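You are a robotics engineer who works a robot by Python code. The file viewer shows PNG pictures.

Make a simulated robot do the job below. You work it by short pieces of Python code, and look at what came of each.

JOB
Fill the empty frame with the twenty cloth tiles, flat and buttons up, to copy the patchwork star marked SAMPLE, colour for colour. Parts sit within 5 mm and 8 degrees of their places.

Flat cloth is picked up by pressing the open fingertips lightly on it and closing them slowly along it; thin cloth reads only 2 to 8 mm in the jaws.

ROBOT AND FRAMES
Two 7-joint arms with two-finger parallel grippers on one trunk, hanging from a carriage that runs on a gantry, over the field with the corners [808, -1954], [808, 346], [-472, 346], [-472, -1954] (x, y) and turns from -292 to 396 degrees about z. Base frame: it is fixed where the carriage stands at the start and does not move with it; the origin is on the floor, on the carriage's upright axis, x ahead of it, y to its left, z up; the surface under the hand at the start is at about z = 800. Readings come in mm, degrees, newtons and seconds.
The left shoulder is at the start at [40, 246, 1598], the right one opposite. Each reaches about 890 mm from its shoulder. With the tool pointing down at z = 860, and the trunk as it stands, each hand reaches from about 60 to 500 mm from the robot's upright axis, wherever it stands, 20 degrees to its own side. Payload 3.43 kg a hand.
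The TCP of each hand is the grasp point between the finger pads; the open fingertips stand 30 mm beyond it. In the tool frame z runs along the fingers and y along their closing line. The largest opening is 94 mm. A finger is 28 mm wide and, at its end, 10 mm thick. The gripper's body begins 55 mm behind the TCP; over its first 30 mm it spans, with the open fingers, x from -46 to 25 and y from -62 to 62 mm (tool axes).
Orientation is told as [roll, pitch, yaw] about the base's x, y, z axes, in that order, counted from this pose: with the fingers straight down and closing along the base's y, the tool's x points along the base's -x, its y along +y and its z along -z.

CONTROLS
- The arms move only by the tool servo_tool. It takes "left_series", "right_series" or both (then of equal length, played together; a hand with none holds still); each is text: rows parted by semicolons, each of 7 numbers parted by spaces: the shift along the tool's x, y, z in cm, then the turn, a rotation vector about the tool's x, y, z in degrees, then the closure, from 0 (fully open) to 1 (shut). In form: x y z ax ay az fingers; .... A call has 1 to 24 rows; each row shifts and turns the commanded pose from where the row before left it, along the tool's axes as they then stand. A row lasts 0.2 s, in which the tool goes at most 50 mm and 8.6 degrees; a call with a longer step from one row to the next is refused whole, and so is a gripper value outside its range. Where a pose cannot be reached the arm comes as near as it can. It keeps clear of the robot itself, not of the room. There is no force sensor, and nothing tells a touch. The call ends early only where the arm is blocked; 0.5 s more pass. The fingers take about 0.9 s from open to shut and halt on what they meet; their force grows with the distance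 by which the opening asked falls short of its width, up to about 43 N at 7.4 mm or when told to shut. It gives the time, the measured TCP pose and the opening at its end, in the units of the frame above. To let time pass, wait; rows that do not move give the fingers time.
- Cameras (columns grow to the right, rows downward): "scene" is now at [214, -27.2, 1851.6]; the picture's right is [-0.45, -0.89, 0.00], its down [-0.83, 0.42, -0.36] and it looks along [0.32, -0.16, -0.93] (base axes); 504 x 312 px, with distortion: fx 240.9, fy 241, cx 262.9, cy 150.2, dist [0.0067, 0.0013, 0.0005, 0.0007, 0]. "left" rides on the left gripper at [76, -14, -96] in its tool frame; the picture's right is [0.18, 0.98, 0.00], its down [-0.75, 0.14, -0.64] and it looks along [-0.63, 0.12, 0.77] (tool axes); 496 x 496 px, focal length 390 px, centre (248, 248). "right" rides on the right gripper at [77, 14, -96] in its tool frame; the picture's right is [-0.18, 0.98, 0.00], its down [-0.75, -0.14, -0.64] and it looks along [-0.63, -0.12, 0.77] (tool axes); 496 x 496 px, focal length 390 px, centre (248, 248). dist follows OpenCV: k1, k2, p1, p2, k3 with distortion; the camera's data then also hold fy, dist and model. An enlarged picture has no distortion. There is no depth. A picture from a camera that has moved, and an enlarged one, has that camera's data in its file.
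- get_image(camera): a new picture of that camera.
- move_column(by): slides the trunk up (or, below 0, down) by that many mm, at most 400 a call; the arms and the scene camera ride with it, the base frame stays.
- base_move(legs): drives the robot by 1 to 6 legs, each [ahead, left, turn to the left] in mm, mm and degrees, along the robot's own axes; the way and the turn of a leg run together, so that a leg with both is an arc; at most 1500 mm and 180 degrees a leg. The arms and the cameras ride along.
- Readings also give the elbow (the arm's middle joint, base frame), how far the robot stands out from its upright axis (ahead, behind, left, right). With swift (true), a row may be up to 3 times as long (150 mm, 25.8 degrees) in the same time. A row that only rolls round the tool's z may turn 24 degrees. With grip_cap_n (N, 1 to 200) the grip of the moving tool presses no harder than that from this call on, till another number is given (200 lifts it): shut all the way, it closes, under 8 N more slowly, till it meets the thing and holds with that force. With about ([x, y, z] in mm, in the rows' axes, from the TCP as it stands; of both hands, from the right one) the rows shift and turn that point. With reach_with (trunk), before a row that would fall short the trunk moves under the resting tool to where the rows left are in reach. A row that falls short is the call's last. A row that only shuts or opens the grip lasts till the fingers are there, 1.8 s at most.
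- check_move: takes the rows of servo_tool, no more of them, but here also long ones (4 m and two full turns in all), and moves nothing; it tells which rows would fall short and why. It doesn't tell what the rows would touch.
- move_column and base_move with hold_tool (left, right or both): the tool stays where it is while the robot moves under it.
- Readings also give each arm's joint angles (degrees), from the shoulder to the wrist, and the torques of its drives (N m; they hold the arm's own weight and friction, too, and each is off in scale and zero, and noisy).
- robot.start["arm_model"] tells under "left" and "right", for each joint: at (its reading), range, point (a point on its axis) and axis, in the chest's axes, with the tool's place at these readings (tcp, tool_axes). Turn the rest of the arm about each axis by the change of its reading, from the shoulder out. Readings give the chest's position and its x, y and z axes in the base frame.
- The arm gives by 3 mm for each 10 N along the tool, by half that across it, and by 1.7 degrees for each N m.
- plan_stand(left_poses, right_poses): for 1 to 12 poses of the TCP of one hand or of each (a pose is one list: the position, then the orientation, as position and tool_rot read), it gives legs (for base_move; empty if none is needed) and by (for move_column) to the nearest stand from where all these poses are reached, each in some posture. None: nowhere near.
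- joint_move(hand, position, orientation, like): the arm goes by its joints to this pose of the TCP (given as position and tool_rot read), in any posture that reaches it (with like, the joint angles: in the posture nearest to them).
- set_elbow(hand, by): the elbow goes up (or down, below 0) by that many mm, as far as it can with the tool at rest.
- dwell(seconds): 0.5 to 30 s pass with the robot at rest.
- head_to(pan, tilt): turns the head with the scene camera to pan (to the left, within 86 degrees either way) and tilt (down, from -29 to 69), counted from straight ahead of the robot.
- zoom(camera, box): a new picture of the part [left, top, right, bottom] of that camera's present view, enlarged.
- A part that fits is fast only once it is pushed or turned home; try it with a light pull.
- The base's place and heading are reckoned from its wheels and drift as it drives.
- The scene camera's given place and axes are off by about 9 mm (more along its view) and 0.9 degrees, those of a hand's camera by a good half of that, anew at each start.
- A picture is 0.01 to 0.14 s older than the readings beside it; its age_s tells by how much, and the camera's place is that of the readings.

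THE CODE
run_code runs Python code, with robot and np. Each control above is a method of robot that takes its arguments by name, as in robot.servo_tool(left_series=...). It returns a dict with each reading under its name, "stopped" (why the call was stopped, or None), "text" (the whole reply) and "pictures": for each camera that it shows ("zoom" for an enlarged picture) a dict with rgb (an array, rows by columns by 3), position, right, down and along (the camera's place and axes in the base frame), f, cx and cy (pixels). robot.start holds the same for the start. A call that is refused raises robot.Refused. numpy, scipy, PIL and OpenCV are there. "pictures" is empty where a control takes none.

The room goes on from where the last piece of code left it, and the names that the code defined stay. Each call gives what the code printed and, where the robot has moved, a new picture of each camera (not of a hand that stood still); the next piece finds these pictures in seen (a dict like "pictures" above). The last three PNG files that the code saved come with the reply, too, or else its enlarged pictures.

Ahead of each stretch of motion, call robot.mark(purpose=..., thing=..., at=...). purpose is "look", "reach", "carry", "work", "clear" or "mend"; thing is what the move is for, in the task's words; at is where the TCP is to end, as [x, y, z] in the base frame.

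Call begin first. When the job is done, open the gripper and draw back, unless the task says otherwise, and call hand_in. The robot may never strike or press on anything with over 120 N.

Request:
begin()

```text
The code runs in /workdir/runs/start0.
time_s: 0.0
left_position: [457.7, 71.2, 1112.2]
left_tool_rot: [0.0, 0.1, 0.0]
left_gripper_width: 94.1
left_joint angles: [9.5, -4.2, -21.7, 89.5, -2.3, -99.8, 24.3]
left_joint torques: [12.59, -5.68, 0.63, 8.54, -0.21, 0.02, 0.06]
left_elbow: [122.9, 209.6, 1272.1]
right_position: [524.2, -367.3, 1118.9]
right_tool_rot: [0.0, -0.2, 0.0]
right_gripper_width: 94.1
right_joint angles: [17.7, 4.3, 13.7, 80.3, -0.8, -98.5, -13.6]
right_joint torques: [15.22, 4.33, 0.16, 9.22, 0.02, 0.02, -0.05]
right_elbow: [172.1, -277.5, 1287.4]
trunk travel left (down, up): [-751.0, 30.0]
robot x, y, heading: [1.3, 1.8, 0.2]
stands out: [569.0, 94.0, 308.0, 430.0]
chest position: [-1.1, 0.1, 1597.7]
chest axes: [[1.0, 0.0, 0.0], [0.0, 1.0, 0.0], [0.0, 0.0, 1.0]]
head pan, tilt: [-26.7, 68.8]
at 0 s; pictures: scene, right, left
```

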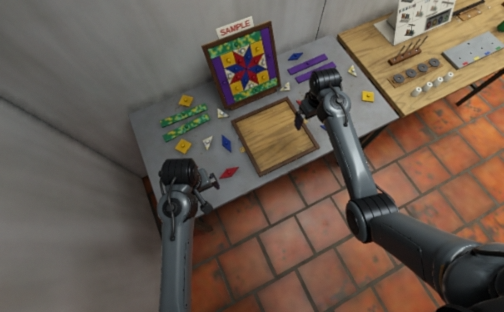

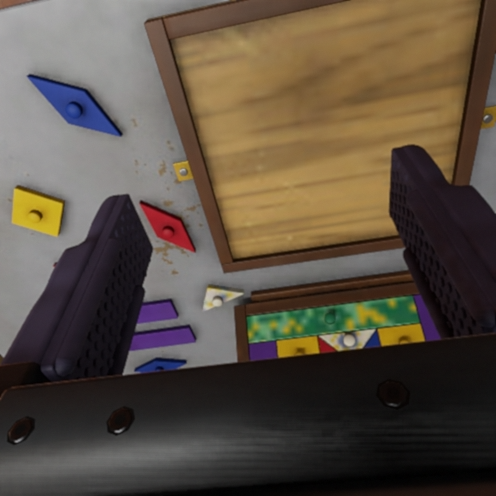

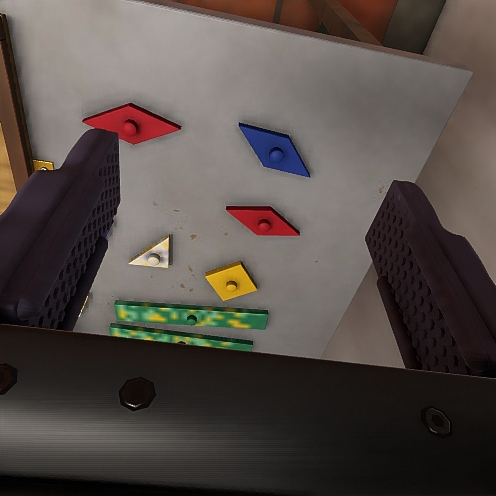

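```python
from PIL import Image
import cv2
print(robot.start.keys())
for k,v in robot.start['pictures'].items():
    print(k,{a:b for a,b in v.items() if a!='rgb'})
print(robot.start['arm_model'])
z=robot.zoom(camera='scene',box=[195,10,295,115]); Image.fromarray(z['pictures']['zoom']['rgb']).save('a.png')
print(z['text'])
z=robot.zoom(camera='scene',box=[130,80,260,210]); Image.fromarray(z['pictures']['zoom']['rgb']).save('b.png')
z=robot.zoom(camera='scene',box=[270,30,400,160]); Image.fromarray(z['pictures']['zoom']['rgb']).save('c.png')
print({a:b for a,b in z['pictures']['zoom'].items() if a!='rgb'}, z['pictures']['zoom']['rgb'].shape)
```

```text
dict_keys(['stopped', 'text', 'time_s', 'left_position', 'left_tool_rot', 'left_gripper_width', 'left_joint angles', 'left_joint torques', 'left_elbow', 'right_position', 'right_tool_rot', 'right_gripper_width', 'right_joint angles', 'right_joint torques', 'right_elbow', 'trunk travel left (down, up)', 'robot x, y, heading', 'stands out', 'chest position', 'chest axes', 'head pan, tilt', 'pictures', 'arm_model'])
scene {'position': array([ 214. ,  -27.2, 1851.6]), 'right': array([-0.4493, -0.8934,  0.    ]), 'down': array([-0.8327,  0.4188, -0.3624]), 'along': array([ 0.3237, -0.1628, -0.932 ]), 'f': 240.9, 'cx': 262.9, 'cy': 150.2, 'fy': 241.0, 'dist': array([0.0067, 0.0013, 0.0005, 0.0007, 0.    ]), 'model': 'radial', 'age_s': 0.041}
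right {'position': array([ 445.6, -353.8, 1214.4]), 'right': array([1.843e-01, 9.829e-01, 2.000e-04]), 'down': array([ 0.7542, -0.1415,  0.6411]), 'along': array([ 0.6302, -0.1181, -0.7674]), 'f': 390.3, 'cx': 248.0, 'cy': 248.0, 'age_s': 0.026}
left {'position': array([ 382.2,   56.2, 1207.7]), 'right': array([-1.835e-01,  9.830e-01,  1.000e-04]), 'down': array([0.7525, 0.1404, 0.6434]), 'along': array([ 0.6325,  0.1181, -0.7655]), 'f': 390.3, 'cx': 248.0, 'cy': 248.0, 'age_s': 0.035}
{'left': {'at': [9.49, -4.24, -21.68, 89.46, -2.31, -99.84, 24.35], 'range': [[-66.0, 170.0], [-23.0, 147.0], [-147.0, 147.0], [2.0, 144.0], [-84.0, 84.0], [-115.0, 115.0], [-172.0, 172.0]], 'point': [[40.0, 173.2, 0.0], [40.0, 246.2, 0.0], [56.7, 238.7, -100.0], [124.2, 209.6, -327.6], [387.7, 102.9, -310.0], [457.8, 71.2, -296.7], [457.8, 71.2, -351.7]], 'axis': [[0.0, -1.0, 0.0], [0.9863, 0.0, 0.1648], [-0.1644, 0.074, 0.9836], [-0.3757, -0.9267, 0.0069], [-0.1558, 0.0705, 0.9853], [-0.4122, -0.9111, 0.0], [-0.0001, 0.0001, 1.0]], 'slides': [False, False, False, False, False, False, False], 'tcp': [457.8, 71.2, -486.7], 'tool_axes': [[-1.0, -0.0001, -0.0001], [-0.0001, 1.0, -0.0001], [0.0001, -0.0001, -1.0]]}, 'right': {'at': [17.71, 4.3, 13.71, 80.3, -0.77, -98.5, -13.6], 'range': [[-66.0, 170.0], [-23.0, 147.0], [-147.0, 147.0], [2.0, 144.0], [-84.0, 84.0], [-115.0, 115.0], [-172.0, 172.0]], 'point': [[40.0, -173.2, 0.0], [40.0, -246.2, 0.0], [70.8, -253.8, -96.5], [171.5, -279.0, -312.0], [447.2, -349.5, -301.1], [522.3, -367.7, -289.5], [522.4, -367.7, -344.5]], 'axis': [[0.0, -1.0, 0.0], [-0.9526, 0.0, -0.3042], [0.3033, -0.075, -0.9499], [-0.2479, -0.9688, -0.0027], [0.144, -0.0341, -0.989], [-0.235, -0.972, -0.0007], [0.0003, 0.0006, -1.0]], 'slides': [False, False, False, False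, False, False, False], 'tcp': [522.4, -367.6, -479.5], 'tool_axes': [[-1.0, 0.0, -0.0003], [0.0, 1.0, 0.0006], [0.0003, 0.0006, -1.0]]}}
2.98 times; it has an f, cx and cy of its own
{'position': array([ 214. ,  -27.2, 1851.6]), 'right': array([-0.4493, -0.8934,  0.    ]), 'down': array([-0.8327,  0.4188, -0.3624]), 'along': array([ 0.3237, -0.1628, -0.932 ]), 'f': 579.9, 'cx': 79.0, 'cy': 288.9, 'age_s': 0.041} (313, 504, 3)
at 0 s; pictures: a.png, b.png, c.png
```

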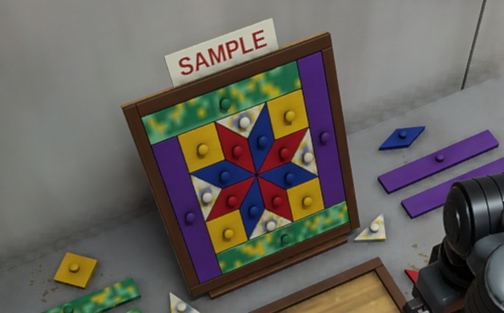

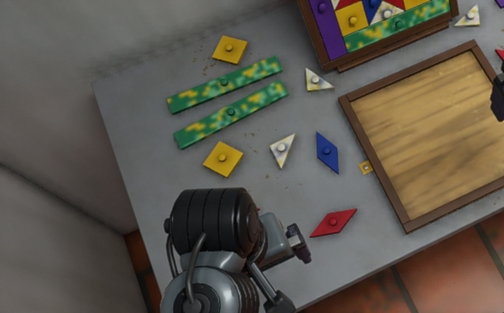

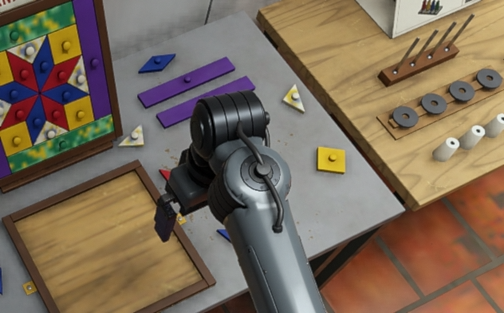

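```python
def P(pic,X):
    X=np.asarray(X,float)-pic['position']
    a=X@pic['along']; 
    x=(X@pic['right'])/a; y=(X@pic['down'])/a
    if 'dist' in pic:
        k1,k2,p1,p2,k3=pic['dist']; r2=x*x+y*y
        s=1+k1*r2+k2*r2*r2+k3*r2**3
        x,y=x*s+2*p1*x*y+p2*(r2+2*x*x), y*s+p1*(r2+2*y*y)+2*p2*x*y
    return np.stack([pic['cx']+pic['f']*x, pic['cy']+pic.get('fy',pic['f'])*y],-1)
def ray(pic,u,v):
    d=pic['along']+pic['right']*(u-pic['cx'])/pic['f']+pic['down']*(v-pic['cy'])/pic.get('fy',pic['f'])
    return d/np.linalg.norm(d)
def U(pic,u,v,z):
    d=ray(pic,u,v); return pic['position']+d*(z-pic['position'][2])/d[2]
def zooms(cam,x0,y0,x1,y1,w,h):
    out=[]
    for x in np.arange(x0,x1,w-6):
        for y in np.arange(y0,y1,h-6):
            out.append(robot.zoom(camera=cam,box=[int(x),int(y),int(x+w),int(y+h)])['pictures']['zoom'])
    return out
def ortho(pics,xr,yr,z,s):
    # image: up = +x, left=+y
    xs=np.arange(xr[1],xr[0],-1/s); ys=np.arange(yr[1],yr[0],-1/s)
    G=np.stack(list(np.meshgrid(xs,ys,indexing='ij'))+[np.full((len(xs),len(ys)),z)],-1)
    return warp(pics,G)
def warp(pics,G):
    out=np.zeros(G.shape[:2]+(3,),np.uint8); best=np.full(G.shape[:2],0.)
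    for p in pics:
        uv=P(p,G).astype(np.float32); H,W=p['rgb'].shape[:2]
        m=np.minimum(np.minimum(uv[...,0],W-1-uv[...,0]),np.minimum(uv[...,1],H-1-uv[...,1]))
        m[((G-p['position'])@p['along'])<=0]=-1
        im=cv2.remap(np.ascontiguousarray(p['rgb']),uv[...,0]-0.5,uv[...,1]-0.5,cv2.INTER_CUBIC)
        k=m>best; out[k]=im[k]; best[k]=m[k]
    return out
def grid(im,xr,yr,s,step=50):
    im=im.copy()
    for x in range(int(np.ceil(xr[0]/step)*step),int(xr[1]),step):
        r=int(round((xr[1]-x)*s)); cv2.line(im,(0,r),(12,r),(255,255,255),1); cv2.putText(im,str(x),(14,r+4),0,0.4,(255,255,255),1)
        for y in range(int(np.ceil(yr[0]/step)*step),int(yr[1]),step):
            c=int(round((yr[1]-y)*s)); cv2.circle(im,(c,r),1,(0,255,255),-1)
    for y in range(int(np.ceil(yr[0]/step)*step),int(yr[1]),step):
        c=int(round((yr[1]-y)*s)); cv2.line(im,(c,0),(c,12),(255,255,255),1); cv2.putText(im,str(y),(c-14,24),0,0.4,(255,255,255),1)
    return im
S0=zooms('scene',120,5,400,230,84,52)
print(len(S0))
xr=(300,1000); yr=(-850,350)
im=ortho(S0,xr,yr,800,1.3)
Image.fromarray(grid(im,xr,yr,1.3)).save('a.png')
z=robot.zoom(camera='scene',box=[190,18,290,112]); 
S1=zooms('scene',195,10,290,110,64,40)
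```

```text
20
at 0 s; pictures: a.png
```

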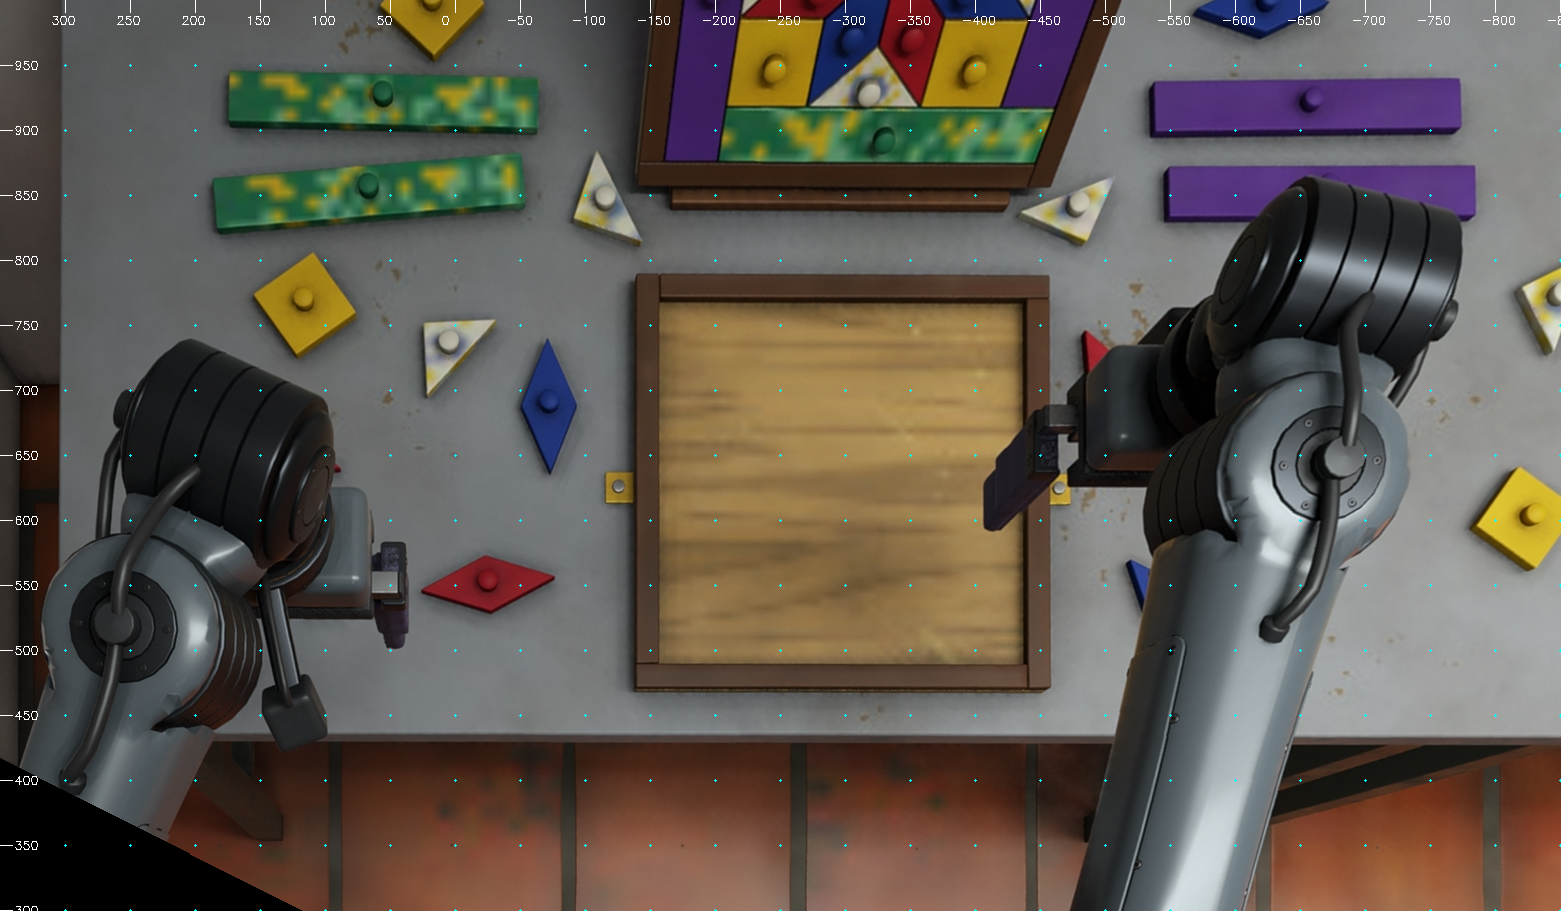

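```python
xr=(400,1120); yr=(-980,330)
im=ortho(S0,xr,yr,805,1.3)
Image.fromarray(grid(im,xr,yr,1.3)).save('a.png')
L0=zooms('left',0,0,490,380,130,130); R0=zooms('right',0,0,490,380,130,130)
print(L0[0]['rgb'].shape)
im=ortho(R0,xr,yr,805,1.3); im2=ortho(L0,xr,yr,805,1.3)
c=int((330+130)*1.3)
im[:,:c]=im2[:,:c]
Image.fromarray(grid(im,xr,yr,1.3)).save('b.png')
z=robot.zoom(camera='scene',box=[195,20,290,112])['pictures']['zoom']
# big mosaic of the sample
def mosaic(pics,base,box,s):
    u,v=np.meshgrid(np.arange(box[0],box[2],1/s),np.arange(box[1],box[3],1/s))
    G=base['position']+1000*(base['along']+base['right']*((u-base['cx'])/base['f'])[...,None]+base['down']*((v-base['cy'])/base['f'])[...,None])
    return warp(pics,G)
sc=robot.start['pictures']['scene']
Image.fromarray(mosaic(S1,sc,[195,15,290,112],10)).save('c.png')
```

```text
Traceback (most recent call last):
  File "code3", line 5, in <module>
    L0=zooms('left',0,0,490,380,130,130); R0=zooms('right',0,0,490,380,130,130)
  File "code2", line 20, in zooms
    out.append(robot.zoom(camera=cam,box=[int(x),int(y),int(x+w),int(y+h)])['pictures']['zoom'])
               ~~~~~~~~~~^^^^^^^^^^^^^^^^^^^^^^^^^^^^^^^^^^^^^^^^^^^^^^^^^^
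Refused: 502 is not a number from 0 to 496
at 0 s; pictures: a.png
```

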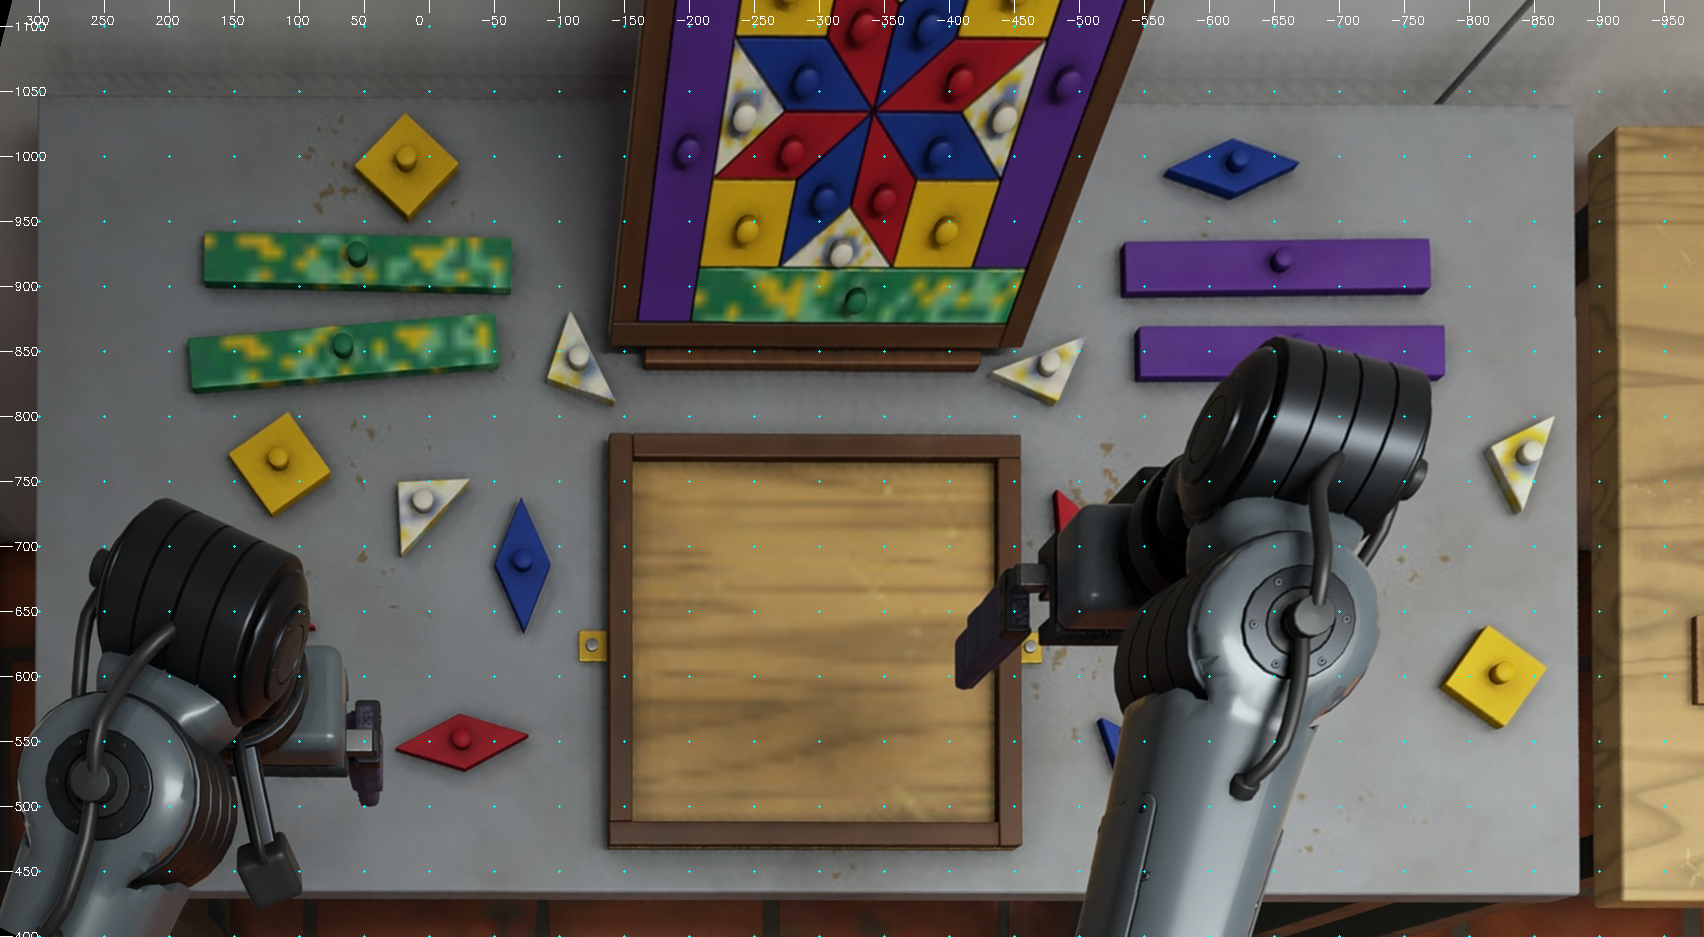

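```python
def zooms(cam,x0,y0,x1,y1,w,h):
    out=[]
    nx=int(np.ceil((x1-x0-w)/(w-5)))+1; ny=int(np.ceil((y1-y0-h)/(h-5)))+1
    for x in np.linspace(x0,x1-w,max(nx,1)):
        for y in np.linspace(y0,y1-h,max(ny,1)):
            out.append(robot.zoom(camera=cam,box=[int(x),int(y),int(x)+w,int(y)+h])['pictures']['zoom'])
    return out
L0=zooms('left',0,0,496,380,130,130); R0=zooms('right',0,0,496,380,130,130)
print(L0[0]['rgb'].shape)
im=ortho(R0,xr,yr,805,1.3); im2=ortho(L0,xr,yr,805,1.3)
c=int((330+130)*1.3)
im[:,:c]=im2[:,:c]
Image.fromarray(grid(im,xr,yr,1.3)).save('b.png')
def mosaic(pics,base,box,s):
    u,v=np.meshgrid(np.arange(box[0],box[2],1/s),np.arange(box[1],box[3],1/s))
    G=base['position']+1000*(base['along']+base['right']*((u-base['cx'])/base['f'])[...,None]+base['down']*((v-base['cy'])/base['f'])[...,None])
    return warp(pics,G)
sc=robot.start['pictures']['scene']
Image.fromarray(mosaic(S1,sc,[195,15,290,112],10)).save('c.png')
```

```text
(496, 496, 3)
at 0 s; pictures: b.png, c.png
```

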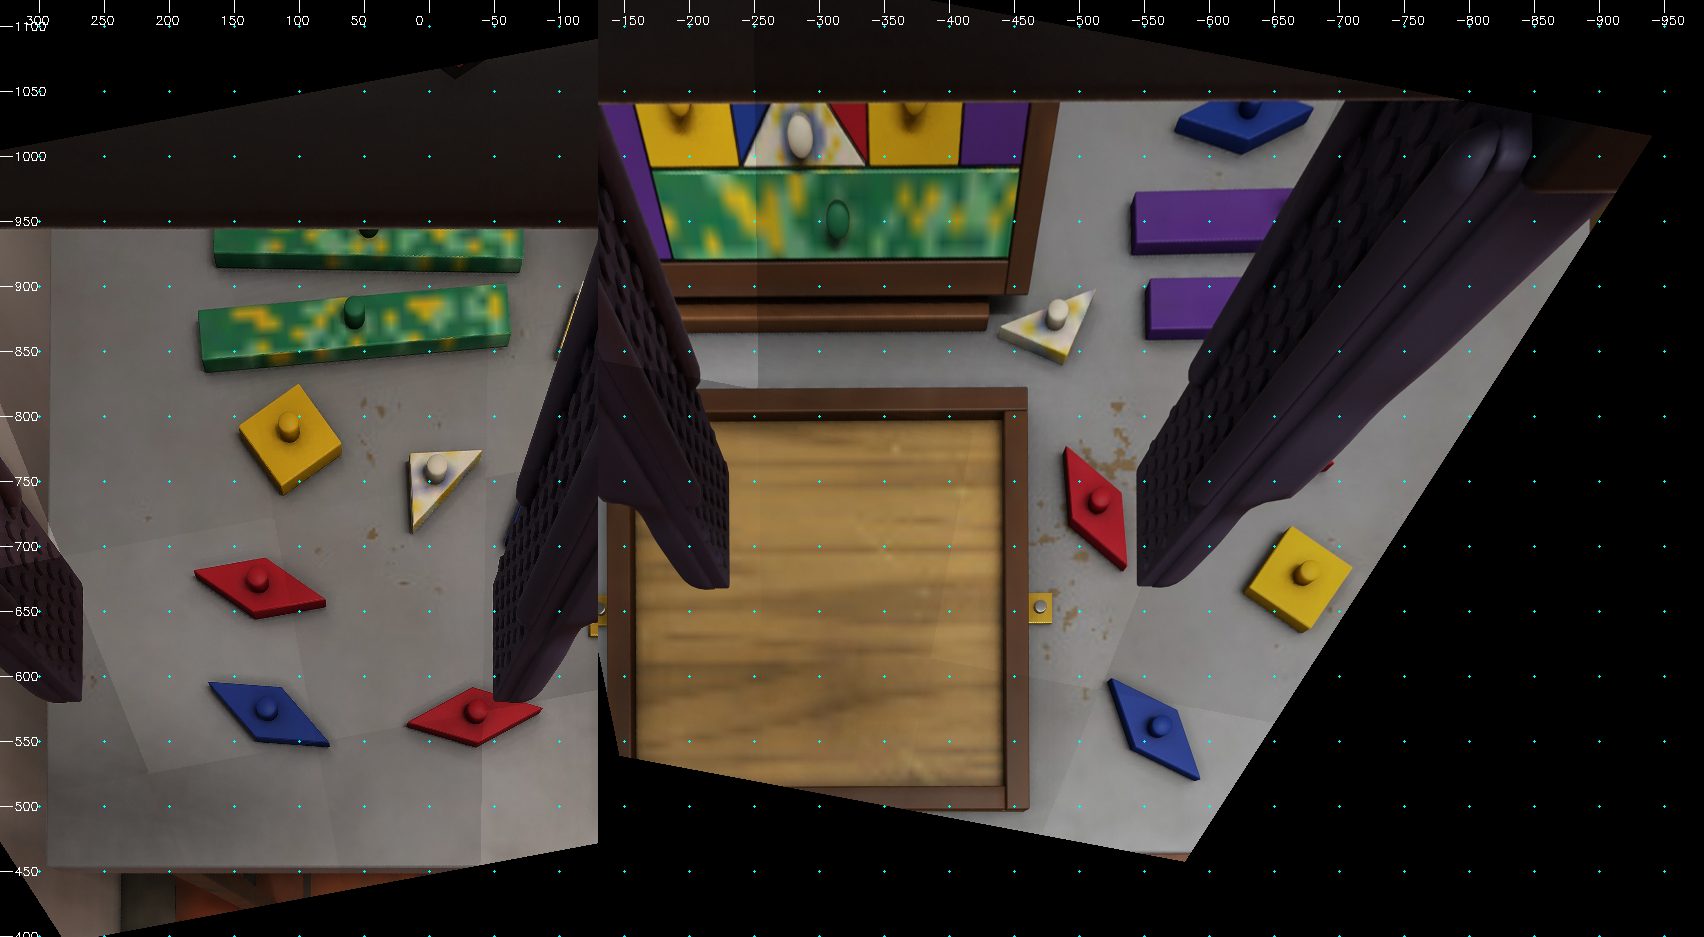

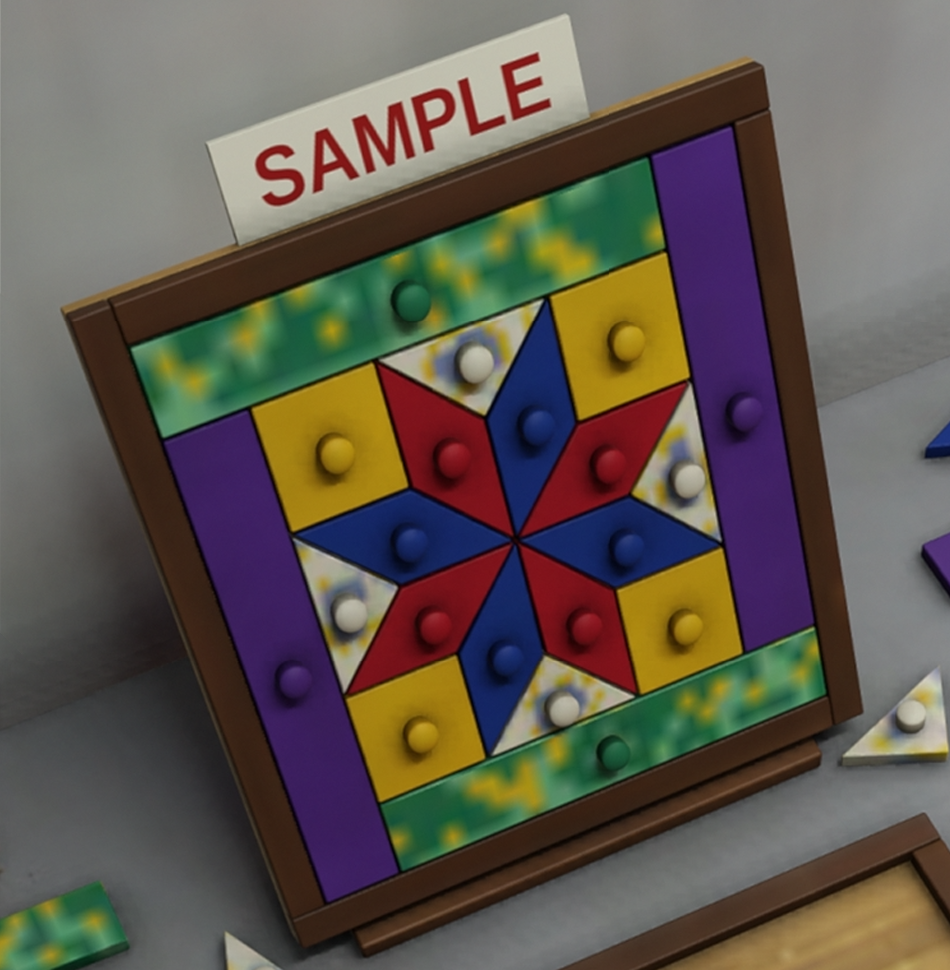

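```python
def Z(cam,box): return robot.zoom(camera=cam,box=[int(b) for b in box])['pictures']['zoom']
def tile_imgs(ps,cols=3):
    ims=[p['rgb'] if isinstance(p,dict) else p for p in ps]
    h=max(i.shape[0] for i in ims); w=max(i.shape[1] for i in ims)
    rows=(len(ims)+cols-1)//cols
    out=np.zeros((rows*h,cols*w,3),np.uint8)
    for k,i in enumerate(ims): out[(k//cols)*h:(k//cols)*h+i.shape[0],(k%cols)*w:(k%cols)*w+i.shape[1]]=i
    return out
def save(im,n): Image.fromarray(im).save(n)
zl=[Z('left',[190,240,273,323]),Z('left',[110,210,193,293]),Z('left',[232,110,315,193]),
    Z('right',[190,245,273,328]),Z('right',[280,290,363,373]),Z('right',[135,5,218,88])]
save(tile_imgs(zl),'a.png')
zf=[Z('left',[40,110,160,230]),Z('left',[345,165,465,285]),Z('right',[60,185,180,305]),Z('right',[370,135,490,255])]
save(tile_imgs(zf,2),'b.png')
```

```text
at 0 s; pictures: a.png, b.png
```

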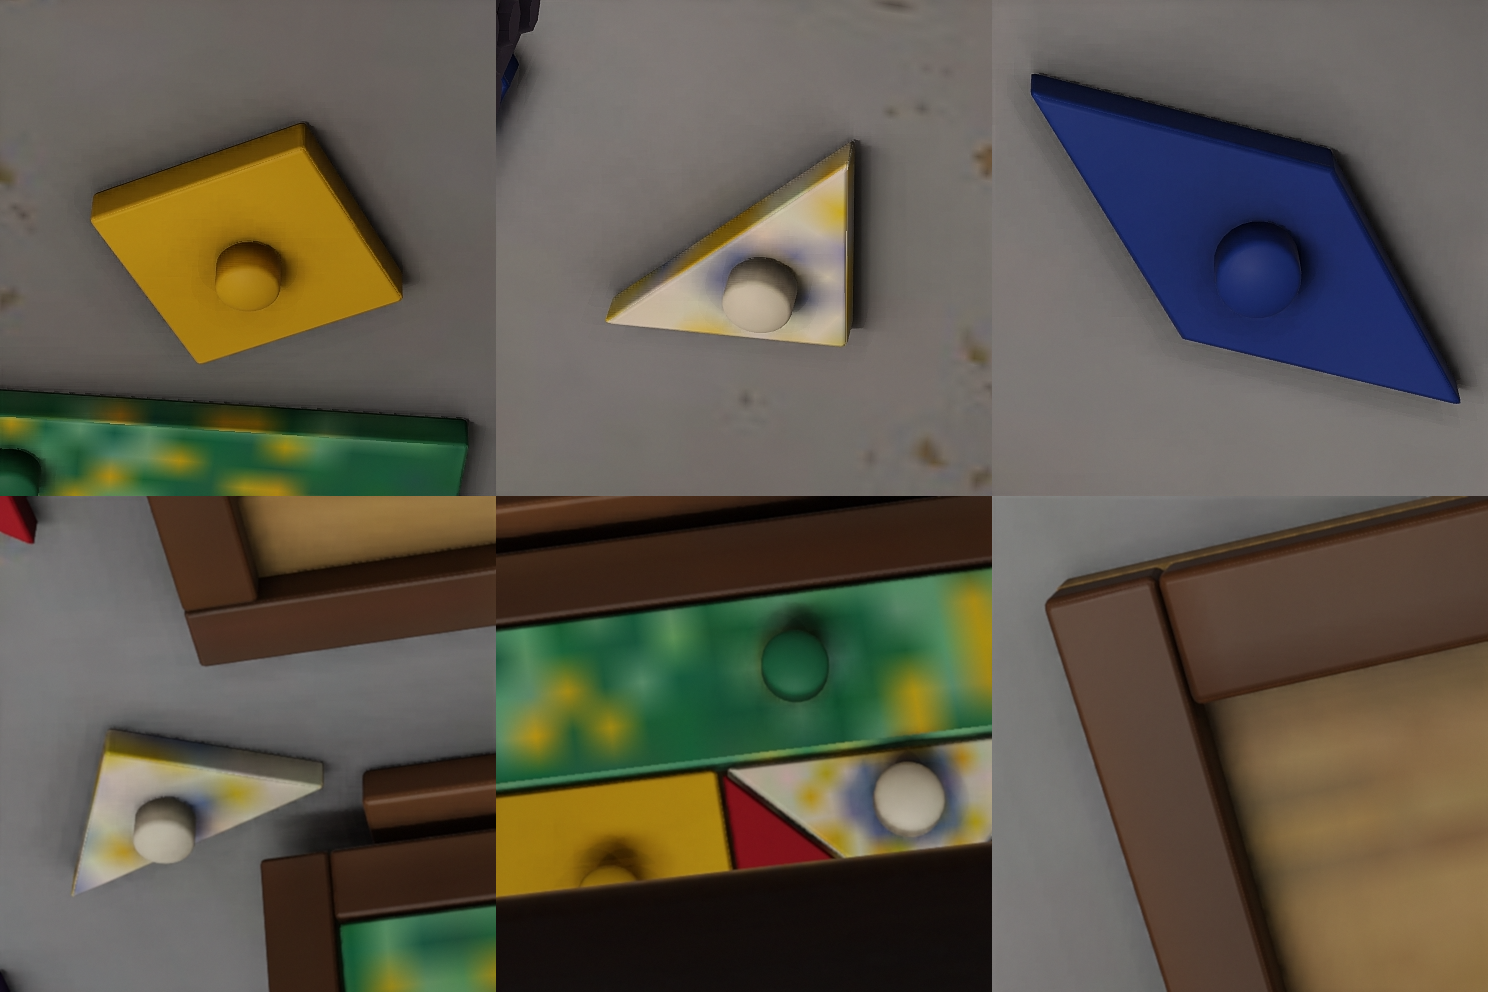

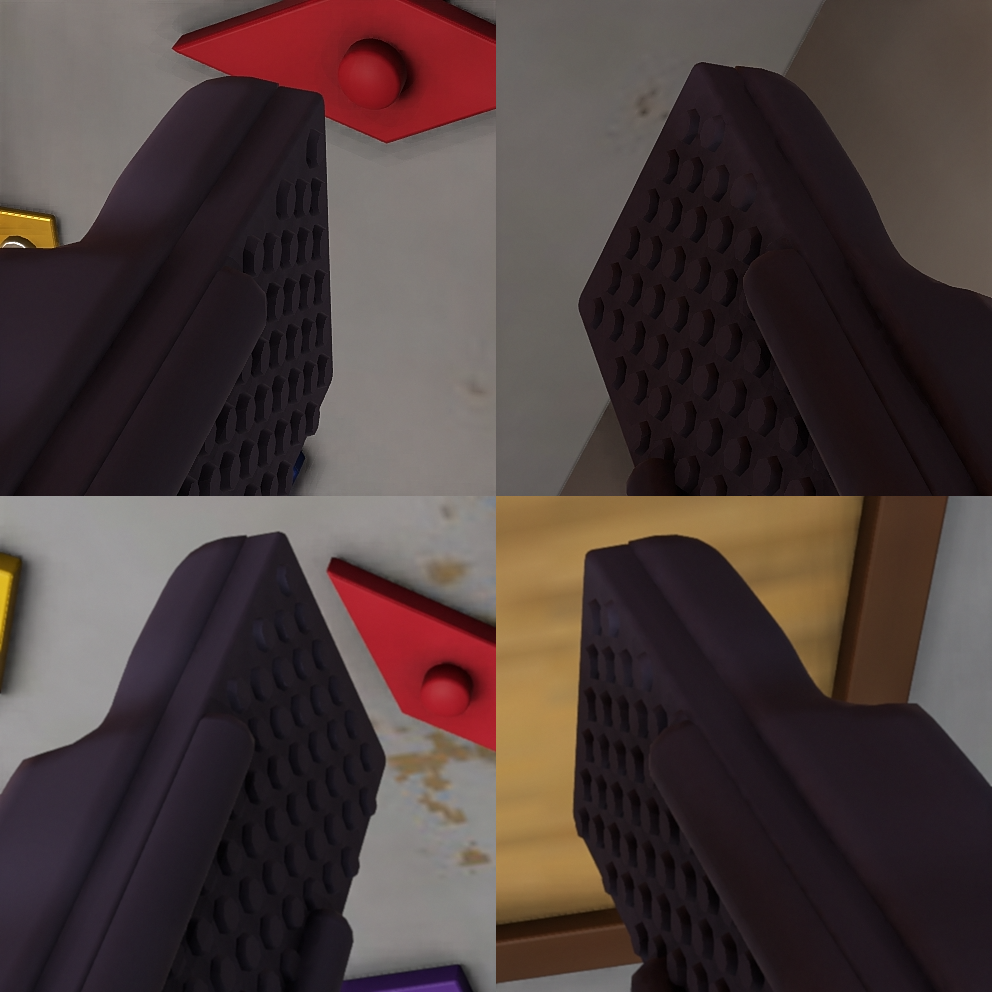

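```python
from scipy.spatial.transform import Rotation as Ro
from scipy.optimize import least_squares
sc0={k:v for k,v in sc.items() if k not in('dist','fy')}
pts=np.array([(131,347),(733,125),(828,695),(328,903)])/10+[195,15]
def f(p):
    c=p[:3]; t=p[3]; yaw=p[4]; h=141
    up=np.array([np.cos(t),0,np.sin(t)]); rt=np.array([0,-1,0.])
    R=Ro.from_euler('z',yaw).as_matrix(); up=R@up; rt=R@rt
    X=np.array([c+h*up-h*rt,c+h*up+h*rt,c-h*up+h*rt,c-h*up-h*rt])
    return X
r=least_squares(lambda p:(P(sc0,f(p))-pts).ravel(),[950,-300,950,1.0,0]); print(r.x,np.degrees(r.x[3:]),r.fun.round(2)); print(f(r.x).round())
rect=np.stack(np.meshgrid(np.arange(-170,170,.33),np.arange(170,-170,-.33)),-1)
X=f(r.x); ex=(X[1]-X[0])/282; ey=(X[0]-X[3])/282
save(warp(S1,r.x[:3]+rect[...,:1]*ex+rect[...,1:]*ey),'a.png')
AM=robot.start['arm_model']
def fk(hand,q):
    m=AM[hand]; R=np.eye(3); t=np.zeros(3); pts=[]
    for a,p,ax,qq in zip(m['at'],m['point'],m['axis'],q):
        p=np.array(p); pts.append(R@p+t)
        Rj=Ro.from_rotvec(np.array(ax)/np.linalg.norm(ax)*np.radians(qq-a)).as_matrix()
        t=R@(p-Rj@p)+t; R=R@Rj
    return R@np.array(m['tcp'])+t, R@np.array(m['tool_axes']).T, np.array(pts)
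R0_=np.diag([-1.,1,-1])
def Rt(rpy): return Ro.from_euler('xyz',rpy,degrees=True).as_matrix()@R0_
def ik(hand,pos,yaw,chest):
    m=AM[hand]; rg=np.array(m['range']); q0=np.array(m['at'])
    qn=np.array([20,15,0,80,0,-90,0.])
    def res(q):
        p,R,_=fk(hand,q)
        return np.r_[p+chest-pos,300*Ro.from_matrix(R@Rt([0,0,yaw]).T).as_rotvec(),0.01*(q-qn)*[.3,1,.3,.3,1,1,.1]]
    r=least_squares(res,q0,bounds=(rg[:,0]+3,rg[:,1]-3))
    return r.x,np.linalg.norm(r.fun[:6]),fk(hand,r.x)[2][3]+chest
ch=np.array([420,-300,1398.])
for hand,ps in(('left',[(1020,10,842),(570,125,842),(520,-400,850),(520,-400,930),(780,-410,850),(520,-180,930),(650,-300,930)]),('right',[(1015,-625,842),(790,-850,842),(560,-560,842),(520,-190,930),(780,-190,850),(520,-420,930)])):
    for p in ps:
        q,e,el=ik(hand,np.array(p),0,ch); print(hand,p,q.round(),round(e,1),el.round())
save(mosaic(zooms('scene',0,0,504,312,168,104),sc,[0,0,504,312],3),'b.png')
```

```text
[ 9.30008932e+02 -3.02365955e+02  9.37975141e+02  1.11779905e+00
 -9.92569167e-03] [64.04516804 -0.56870024] [-0.11  0.06 -0.01  0.06  0.13 -0.02  0.02 -0.11]
[[ 993. -162. 1065.]
 [ 990. -444. 1065.]
 [ 867. -443.  811.]
 [ 870. -161.  811.]]
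left (1020, 10, 842) [ 34.   4.   5.  44.  -2. -78.  -5.] 0.0 [ 675.  -28. 1135.]
left (570, 125, 842) [ -16.  -20.   42.  113.   61.  -86. -107.] 0.0 [ 394. -150. 1078.]
left (520, -400, 850) [ -1.   7. -80.  99.  -1. -92.  81.] 0.0 [ 458.  -43. 1058.]
left (520, -400, 930) [  -2.    6.  -79.  111.   -1. -105.   81.] 0.0 [ 457.  -49. 1058.]
left (780, -410, 850) [ 10. -11. -47.  74.  -1. -89.  49.] 0.0 [ 540. -142. 1079.]
left (520, -180, 930) [-28.  38. -50. 138.  -8. -92.  68.] 0.0 [ 346.  137. 1140.]
left (650, -300, 930) [  -8.   10.  -52.  117.   -0. -104.   52.] 0.0 [ 431.  -17. 1061.]
right (1015, -625, 842) [ 33.   5.   7.  46.  -2. -79.  -6.] 0.0 [ 670. -578. 1132.]
right (790, -850, 842) [  7.   7.  42.  79.   0. -89. -43.] 0.0 [ 525. -606. 1069.]
right (560, -560, 842) [-50.  -4.   6. 125.  -6. -75.  -1.] 0.0 [ 222. -524. 1156.]
right (520, -190, 930) [  -1.    4.  -80.  109.   -1. -105.   81.] 0.0 [ 459. -542. 1058.]
right (780, -190, 850) [ 10. -11. -47.  74.  -1. -89.  49.] 0.0 [ 539. -459. 1079.]
right (520, -420, 930) [-28.  38. -50. 138.  -8. -92.  68.] 0.0 [ 346. -737. 1140.]
at 0 s; pictures: a.png, b.png
```

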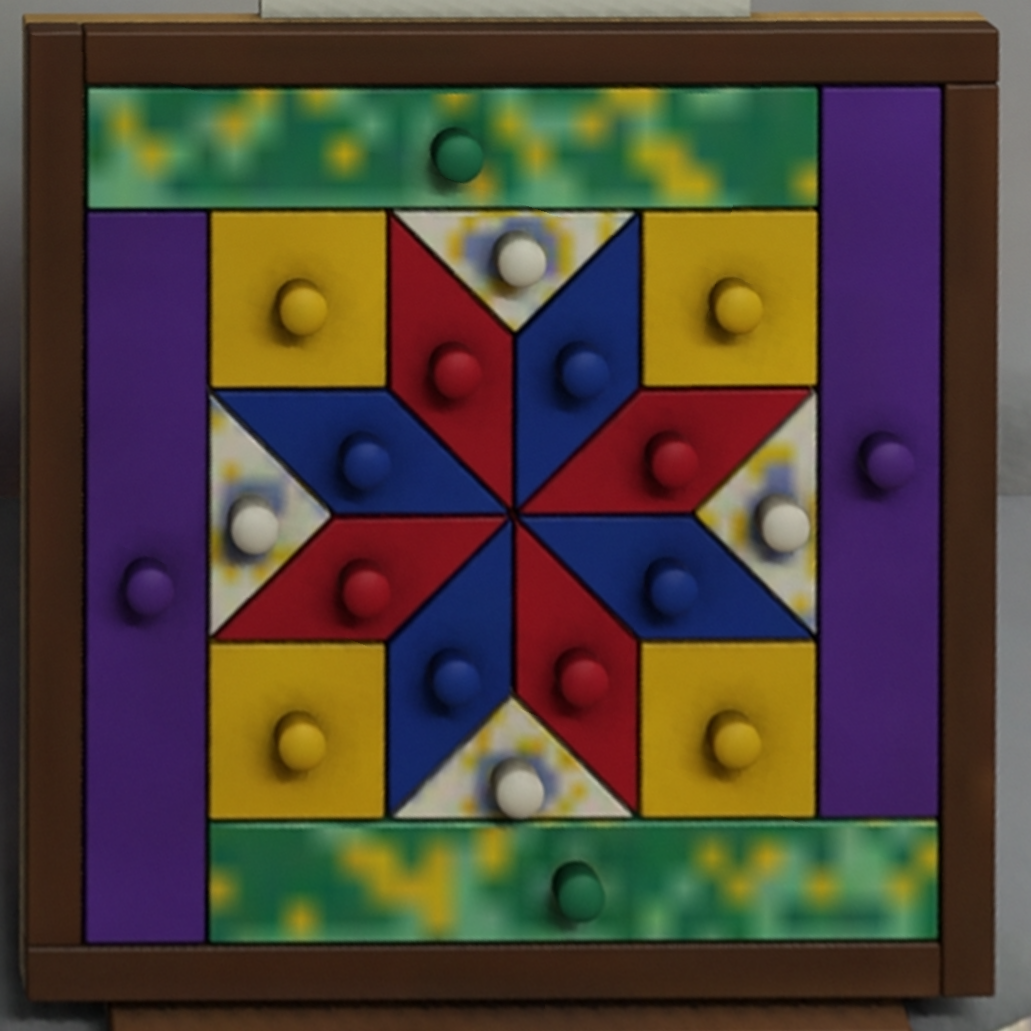

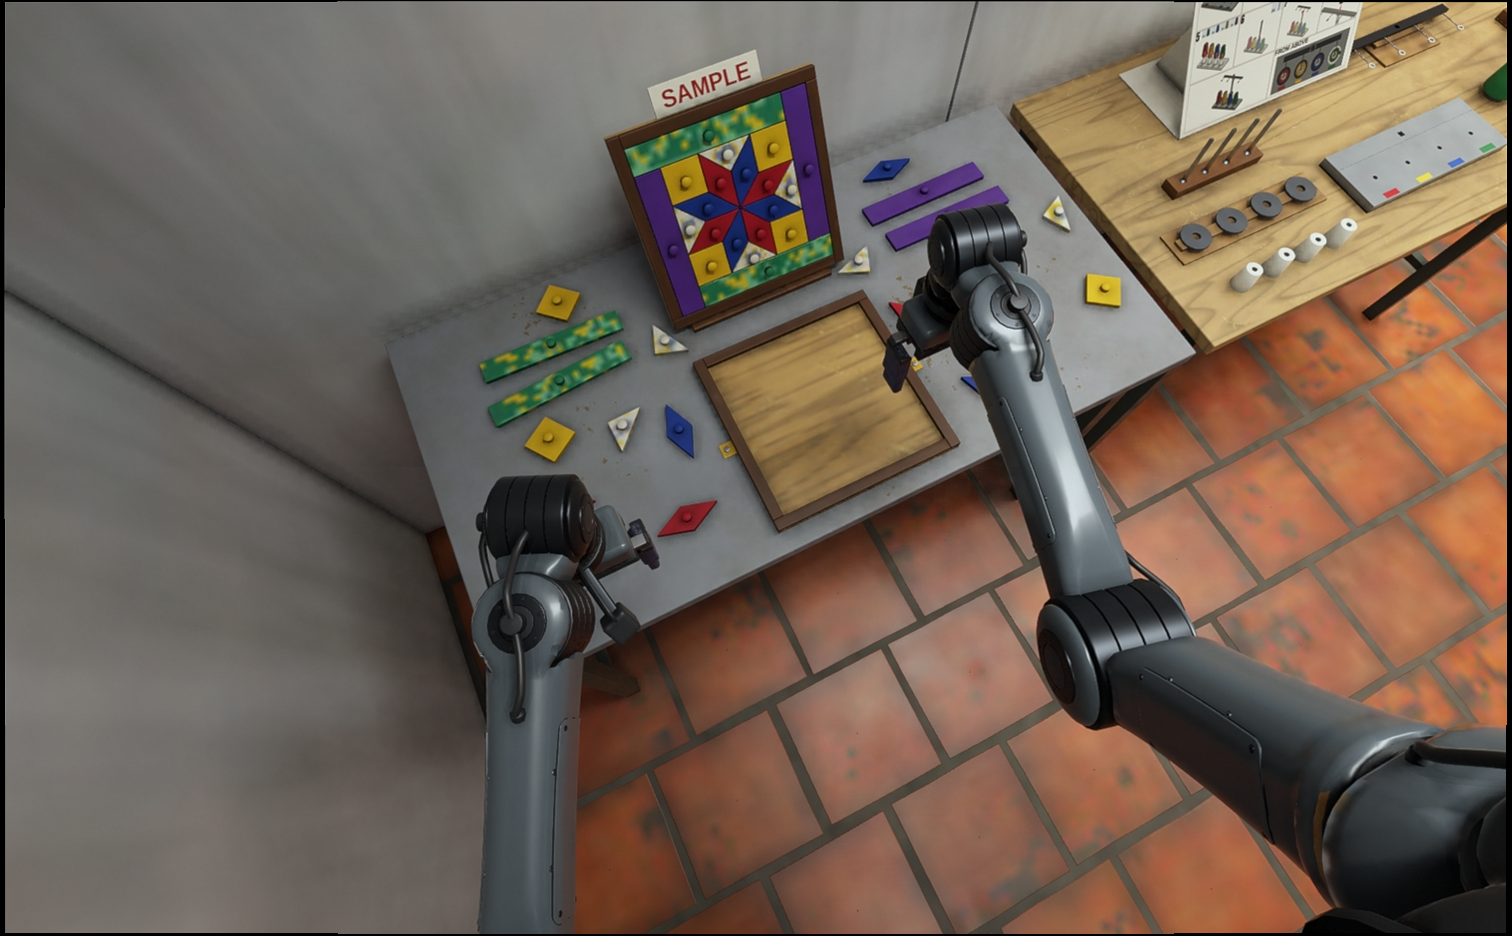

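```python
import time
print('wall corner',U(sc0,428/3,535/3,0))
from scipy.ndimage import map_coordinates, gaussian_filter, gaussian_filter1d
A_=200/(2+2**.5)
c8,s8=np.cos(np.pi/8),np.sin(np.pi/8)
NOM={'dia':np.array([(A_*c8,0),(0,A_*s8),(-A_*c8,0),(0,-A_*s8)]),
     'sq':np.array([(1,1),(-1,1),(-1,-1),(1,-1)])*A_/2,
     'tri':np.array([(2/3,0),(-1/3,1),(-1/3,-1)])*A_/2**.5,   # +x points to the right angle
     'strip':np.array([(120,20),(-120,20),(-120,-20),(120,-20.)])}
def inset(poly,d):
    n=len(poly); out=[]
    for i in range(n):
        a,b,c=poly[i-1],poly[i],poly[(i+1)%n]
        n1=np.array([-(b-a)[1],(b-a)[0]])/np.linalg.norm(b-a); n2=np.array([-(c-b)[1],(c-b)[0]])/np.linalg.norm(c-b)
        out.append(b+d*(n1+n2)/(1+n1@n2))
    return np.array(out)
def R2(a): a=np.radians(a); return np.array([[np.cos(a),-np.sin(a)],[np.sin(a),np.cos(a)]])
G_={'zt':809.,'ins':0.7,'zr':814.,'fin':141.,'fout':159.}
def poly(kind,pose,G=None):
    G=G or G_
    if kind=='fin': p=np.array([(1,1),(-1,1),(-1,-1),(1,-1)])*G['fin']
    elif kind=='fout': p=np.array([(1,1),(-1,1),(-1,-1),(1,-1)])*G['fout']
    else: p=inset(NOM[kind],G['ins'])
    return p@R2(pose[2]).T+np.array(pose[:2])
CAL={c:np.zeros(6) for c in('scene','left','right')}
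class Shot:
    def __init__(s,cam,pics,stand,rd=None):
        s.cam=cam; s.pics=pics; s.stand=stand; s.rd=rd; s.d=np.zeros(6); s.obs={}
        p=pics[0]; s.p0=np.array(p['position']); M=np.stack([p['right'],p['down'],p['along']],1)
        u,_,vt=np.linalg.svd(M); s.R0=u@vt
    def pose(s,cal=None,d=None):
        cal=CAL[s.cam] if cal is None else cal; d=s.d if d is None else d
        R=Ro.from_rotvec(np.radians(d[3:])).as_matrix()@s.R0@Ro.from_rotvec(np.radians(cal[3:])).as_matrix()
        return s.p0+s.R0@cal[:3]+d[:3],R
    def cpics(s):
        p,R=s.pose(); return [dict(q,position=p,right=R[:,0],down=R[:,1],along=R[:,2]) for q in s.pics]
def patch(shot,c,half,z,s):
    hx,hy=(half,half) if np.isscalar(half) else half
    xr=(c[0]-hx,c[0]+hx); yr=(c[1]-hy,c[1]+hy)
    return ortho(shot.cpics(),xr,yr,z,s),(xr[1],yr[1],s)
def w2p(T,X): X=np.asarray(X); return np.stack([(T[1]-X[...,1])*T[2],(T[0]-X[...,0])*T[2]],-1)
def samples(pl,step,end):
    pts=[];nr=[];ids=[]
    for i in range(len(pl)):
        a,b=pl[i],pl[(i+1)%len(pl)]; L=np.linalg.norm(b-a); t=(b-a)/L
        for q in np.arange(end,L-end+1e-6,step): pts.append(a+t*q); nr.append([t[1],-t[0]]); ids.append(i)
    return np.array(pts),np.array(nr),np.array(ids)
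def feat(im,sig):
    f=np.sqrt(im.astype(np.float32)+4)*8
    return cv2.GaussianBlur(f,(0,0),sig)
def look(f,T,X):
    uv=w2p(T,X).astype(np.float32); sh=uv.shape[:-1]; uv=uv.reshape(-1,2)
    return np.stack([map_coordinates(f[...,k],[uv[:,1],uv[:,0]],order=1,mode='nearest') for k in range(f.shape[2])],-1).reshape(sh+(f.shape[2],))
def coarse(im,T,kind,pose,rng,arng):
    best=np.array(pose,float)
    for sig,st,r,ar,ast in((0.8,1.0,rng,arng,1.0 if kind in('strip','fin','fout') else 2.0),(0.4,0.3,1.2,1.0,0.25)):
        f=feat(im,sig*T[2]); cand=[]
        D=np.stack(np.meshgrid(np.arange(-r,r+.01,st),np.arange(-r,r+.01,st)),-1).reshape(-1,2)
        for a in np.arange(-ar,ar+.01,ast):
            pts,nr,_=samples(poly(kind,best+[0,0,a]),4 if kind in('dia','sq','tri') else 10,3)
            X=pts[None]+D[:,None]
            g=np.linalg.norm(look(f,T,X+nr*sig)-look(f,T,X-nr*sig),axis=-1)
            sc_=np.sqrt(np.minimum(g,40)).mean(1); k=sc_.argmax(); cand.append((sc_[k],*D[k],a))
        b=max(cand); best=best+b[1:]
    return best
def edges(im,T,pl,w=1.2,step=2,end=3,sig=0.2,thr=4):
    pts,nr,ids=samples(pl,step,end); f=feat(im,max(sig*T[2],0.7))
    ts=np.arange(-w-.2,w+.21,0.05); tg=nr[:,::-1]*[1,-1]
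    pr=sum(look(f,T,(pts+tg*o)[:,None]+nr[:,None]*ts[None,:,None]) for o in(-.6,0,.6))/3
    g=np.linalg.norm(pr[:,8:]-pr[:,:-8],axis=-1); tt=ts[4:-4]
    k=g.argmax(1); gm=g.max(1)
    ok=(gm>thr)&(k>0)&(k<len(tt)-1)&(look(im.astype(np.float32),T,pts+nr*w).sum(-1)>0)&(look(im.astype(np.float32),T,pts-nr*w).sum(-1)>0)
    return (pts+nr*tt[k][:,None])[ok],ids[ok]
def eres(pl,E,ids):
    a=pl[ids]; t=pl[(ids+1)%len(pl)]-a; t/=np.linalg.norm(t,axis=1)[:,None]
    return (E-a)[:,0]*t[:,1]-(E-a)[:,1]*t[:,0]
def fit2(kind,pose,E,ids,grow=True):
    r=least_squares(lambda p:np.r_[eres(poly(kind,p[:3]),E,ids)-p[3],p[3]*(0.3 if grow else 100),(p[:3]-pose)*0.01],np.r_[pose,0],loss='cauchy',f_scale=0.2)
    return r.x[:3],r.x[3],r.fun[:len(E)]
def to_rays(shot,E,z):
    p,R=shot.pose(); d=(np.c_[E,np.full(len(E),z)]-p)@R; return d/np.linalg.norm(d,axis=1)[:,None]
def draw(im,T,pl,E=None,col=(0,255,255),ext=0):
    for a,b in zip(pl,np.roll(pl,-1,0)):
        for q in (a,): 
            u=w2p(T,q); cv2.circle(im,(int(round(u[0]*16)),int(round(u[1]*16))),24,col,-1,cv2.LINE_AA,4)
    if E is not None:
        for u in w2p(T,E): cv2.circle(im,(int(round(u[0]*16)),int(round(u[1]*16))),10,(255,0,255),-1,cv2.LINE_AA,4)
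    return im
def measure(shot,name,kind,pose,z,rng=5,arng=5,s=4,store=True,w=1.2):
    pl=poly(kind,pose); c=(pl.max(0)+pl.min(0))/2; half=(pl.max(0)-pl.min(0))/2+rng+8
    im,T=patch(shot,c,half,z,s)
    p=coarse(im,T,kind,pose,rng,arng) if rng>0 else np.array(pose,float)
    for it in range(2):
        E,ids=edges(im,T,poly(kind,p),w=w,step=2 if kind in('dia','sq','tri') else 4)
        p,g,r=fit2(kind,p,E,ids)
    ok=abs(r)<0.45
    if store: shot.obs[name]=(kind,to_rays(shot,E[ok],z),ids[ok])
    return p,g,(ok.sum(),len(samples(pl,2 if kind in('dia','sq','tri') else 4,3)[0]),round(float(r[ok].std()),2)),draw(im,T,poly(kind,p),E[ok])
TL={'sqA':['sq',(992,19,44)],'g1':['strip',(921,55,89)],'g2':['strip',(850,66,94)],'sqB':['sq',(765,115,35)],
 't1':['tri',(841,-114,104)],'t2':['tri',(735,5,46)],'bL1':['dia',(686,-72,1)],'rL1':['dia',(550,-25,96)],
 't3':['tri',(835,-474,-156)],'bR1':['dia',(992,-617,95)],'p1':['strip',(916,-651,91)],'t4':['tri',(768,-841,76)],'sqC':['sq',(599,-818,38)]}
sh_s=Shot('scene',S0,0); sh_l=Shot('left',L0,0); sh_r=Shot('right',R0,0)
t0=time.time(); ims=[]
for n,(k,p) in TL.items():
    q,g,st,im=measure(sh_s,n,k,p,805,rng=4,arng=6,s=3); print(n,q.round(1),round(g,2),st); ims.append(im)
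print(time.time()-t0)
save(tile_imgs([i for i in ims if max(i.shape)<500],5),'a.png')
```

```text
wall corner [1070.50831472  603.74276177    0.        ]
sqA [993.9  17.6  46.6] -0.33 (np.int64(104), 104, 0.12)
g1 [920.7  54.1  88.7] 0.04 (np.int64(102), 136, 0.15)
g2 [850.7  66.8  94.8] 0.06 (np.int64(109), 136, 0.15)
sqB [764.4 115.3  35.4] -0.38 (np.int64(104), 104, 0.13)
t1 [ 841.2 -114.2  116.4] -0.06 (np.int64(89), 89, 0.11)
t2 [731.7   4.8  47.4] -0.13 (np.int64(89), 89, 0.12)
bL1 [685.5 -71.4   1.2] 0.35 (np.int64(78), 104, 0.11)
rL1 [549.7 -26.1  94.9] 0.33 (np.int64(90), 104, 0.24)
t3 [ 836.3 -473.9 -158.9] -0.18 (np.int64(85), 89, 0.13)
bR1 [ 992.  -620.6   91.5] 0.26 (np.int64(54), 104, 0.23)
p1 [ 916.6 -650.7   90.7] -0.18 (np.int64(130), 136, 0.12)
t4 [ 768.2 -841.4   71.6] -0.14 (np.int64(89), 89, 0.14)
sqC [ 600.2 -817.6   46.3] 0.19 (np.int64(26), 104, 0.25)
4.6141228675842285
at 0 s; pictures: a.png
```

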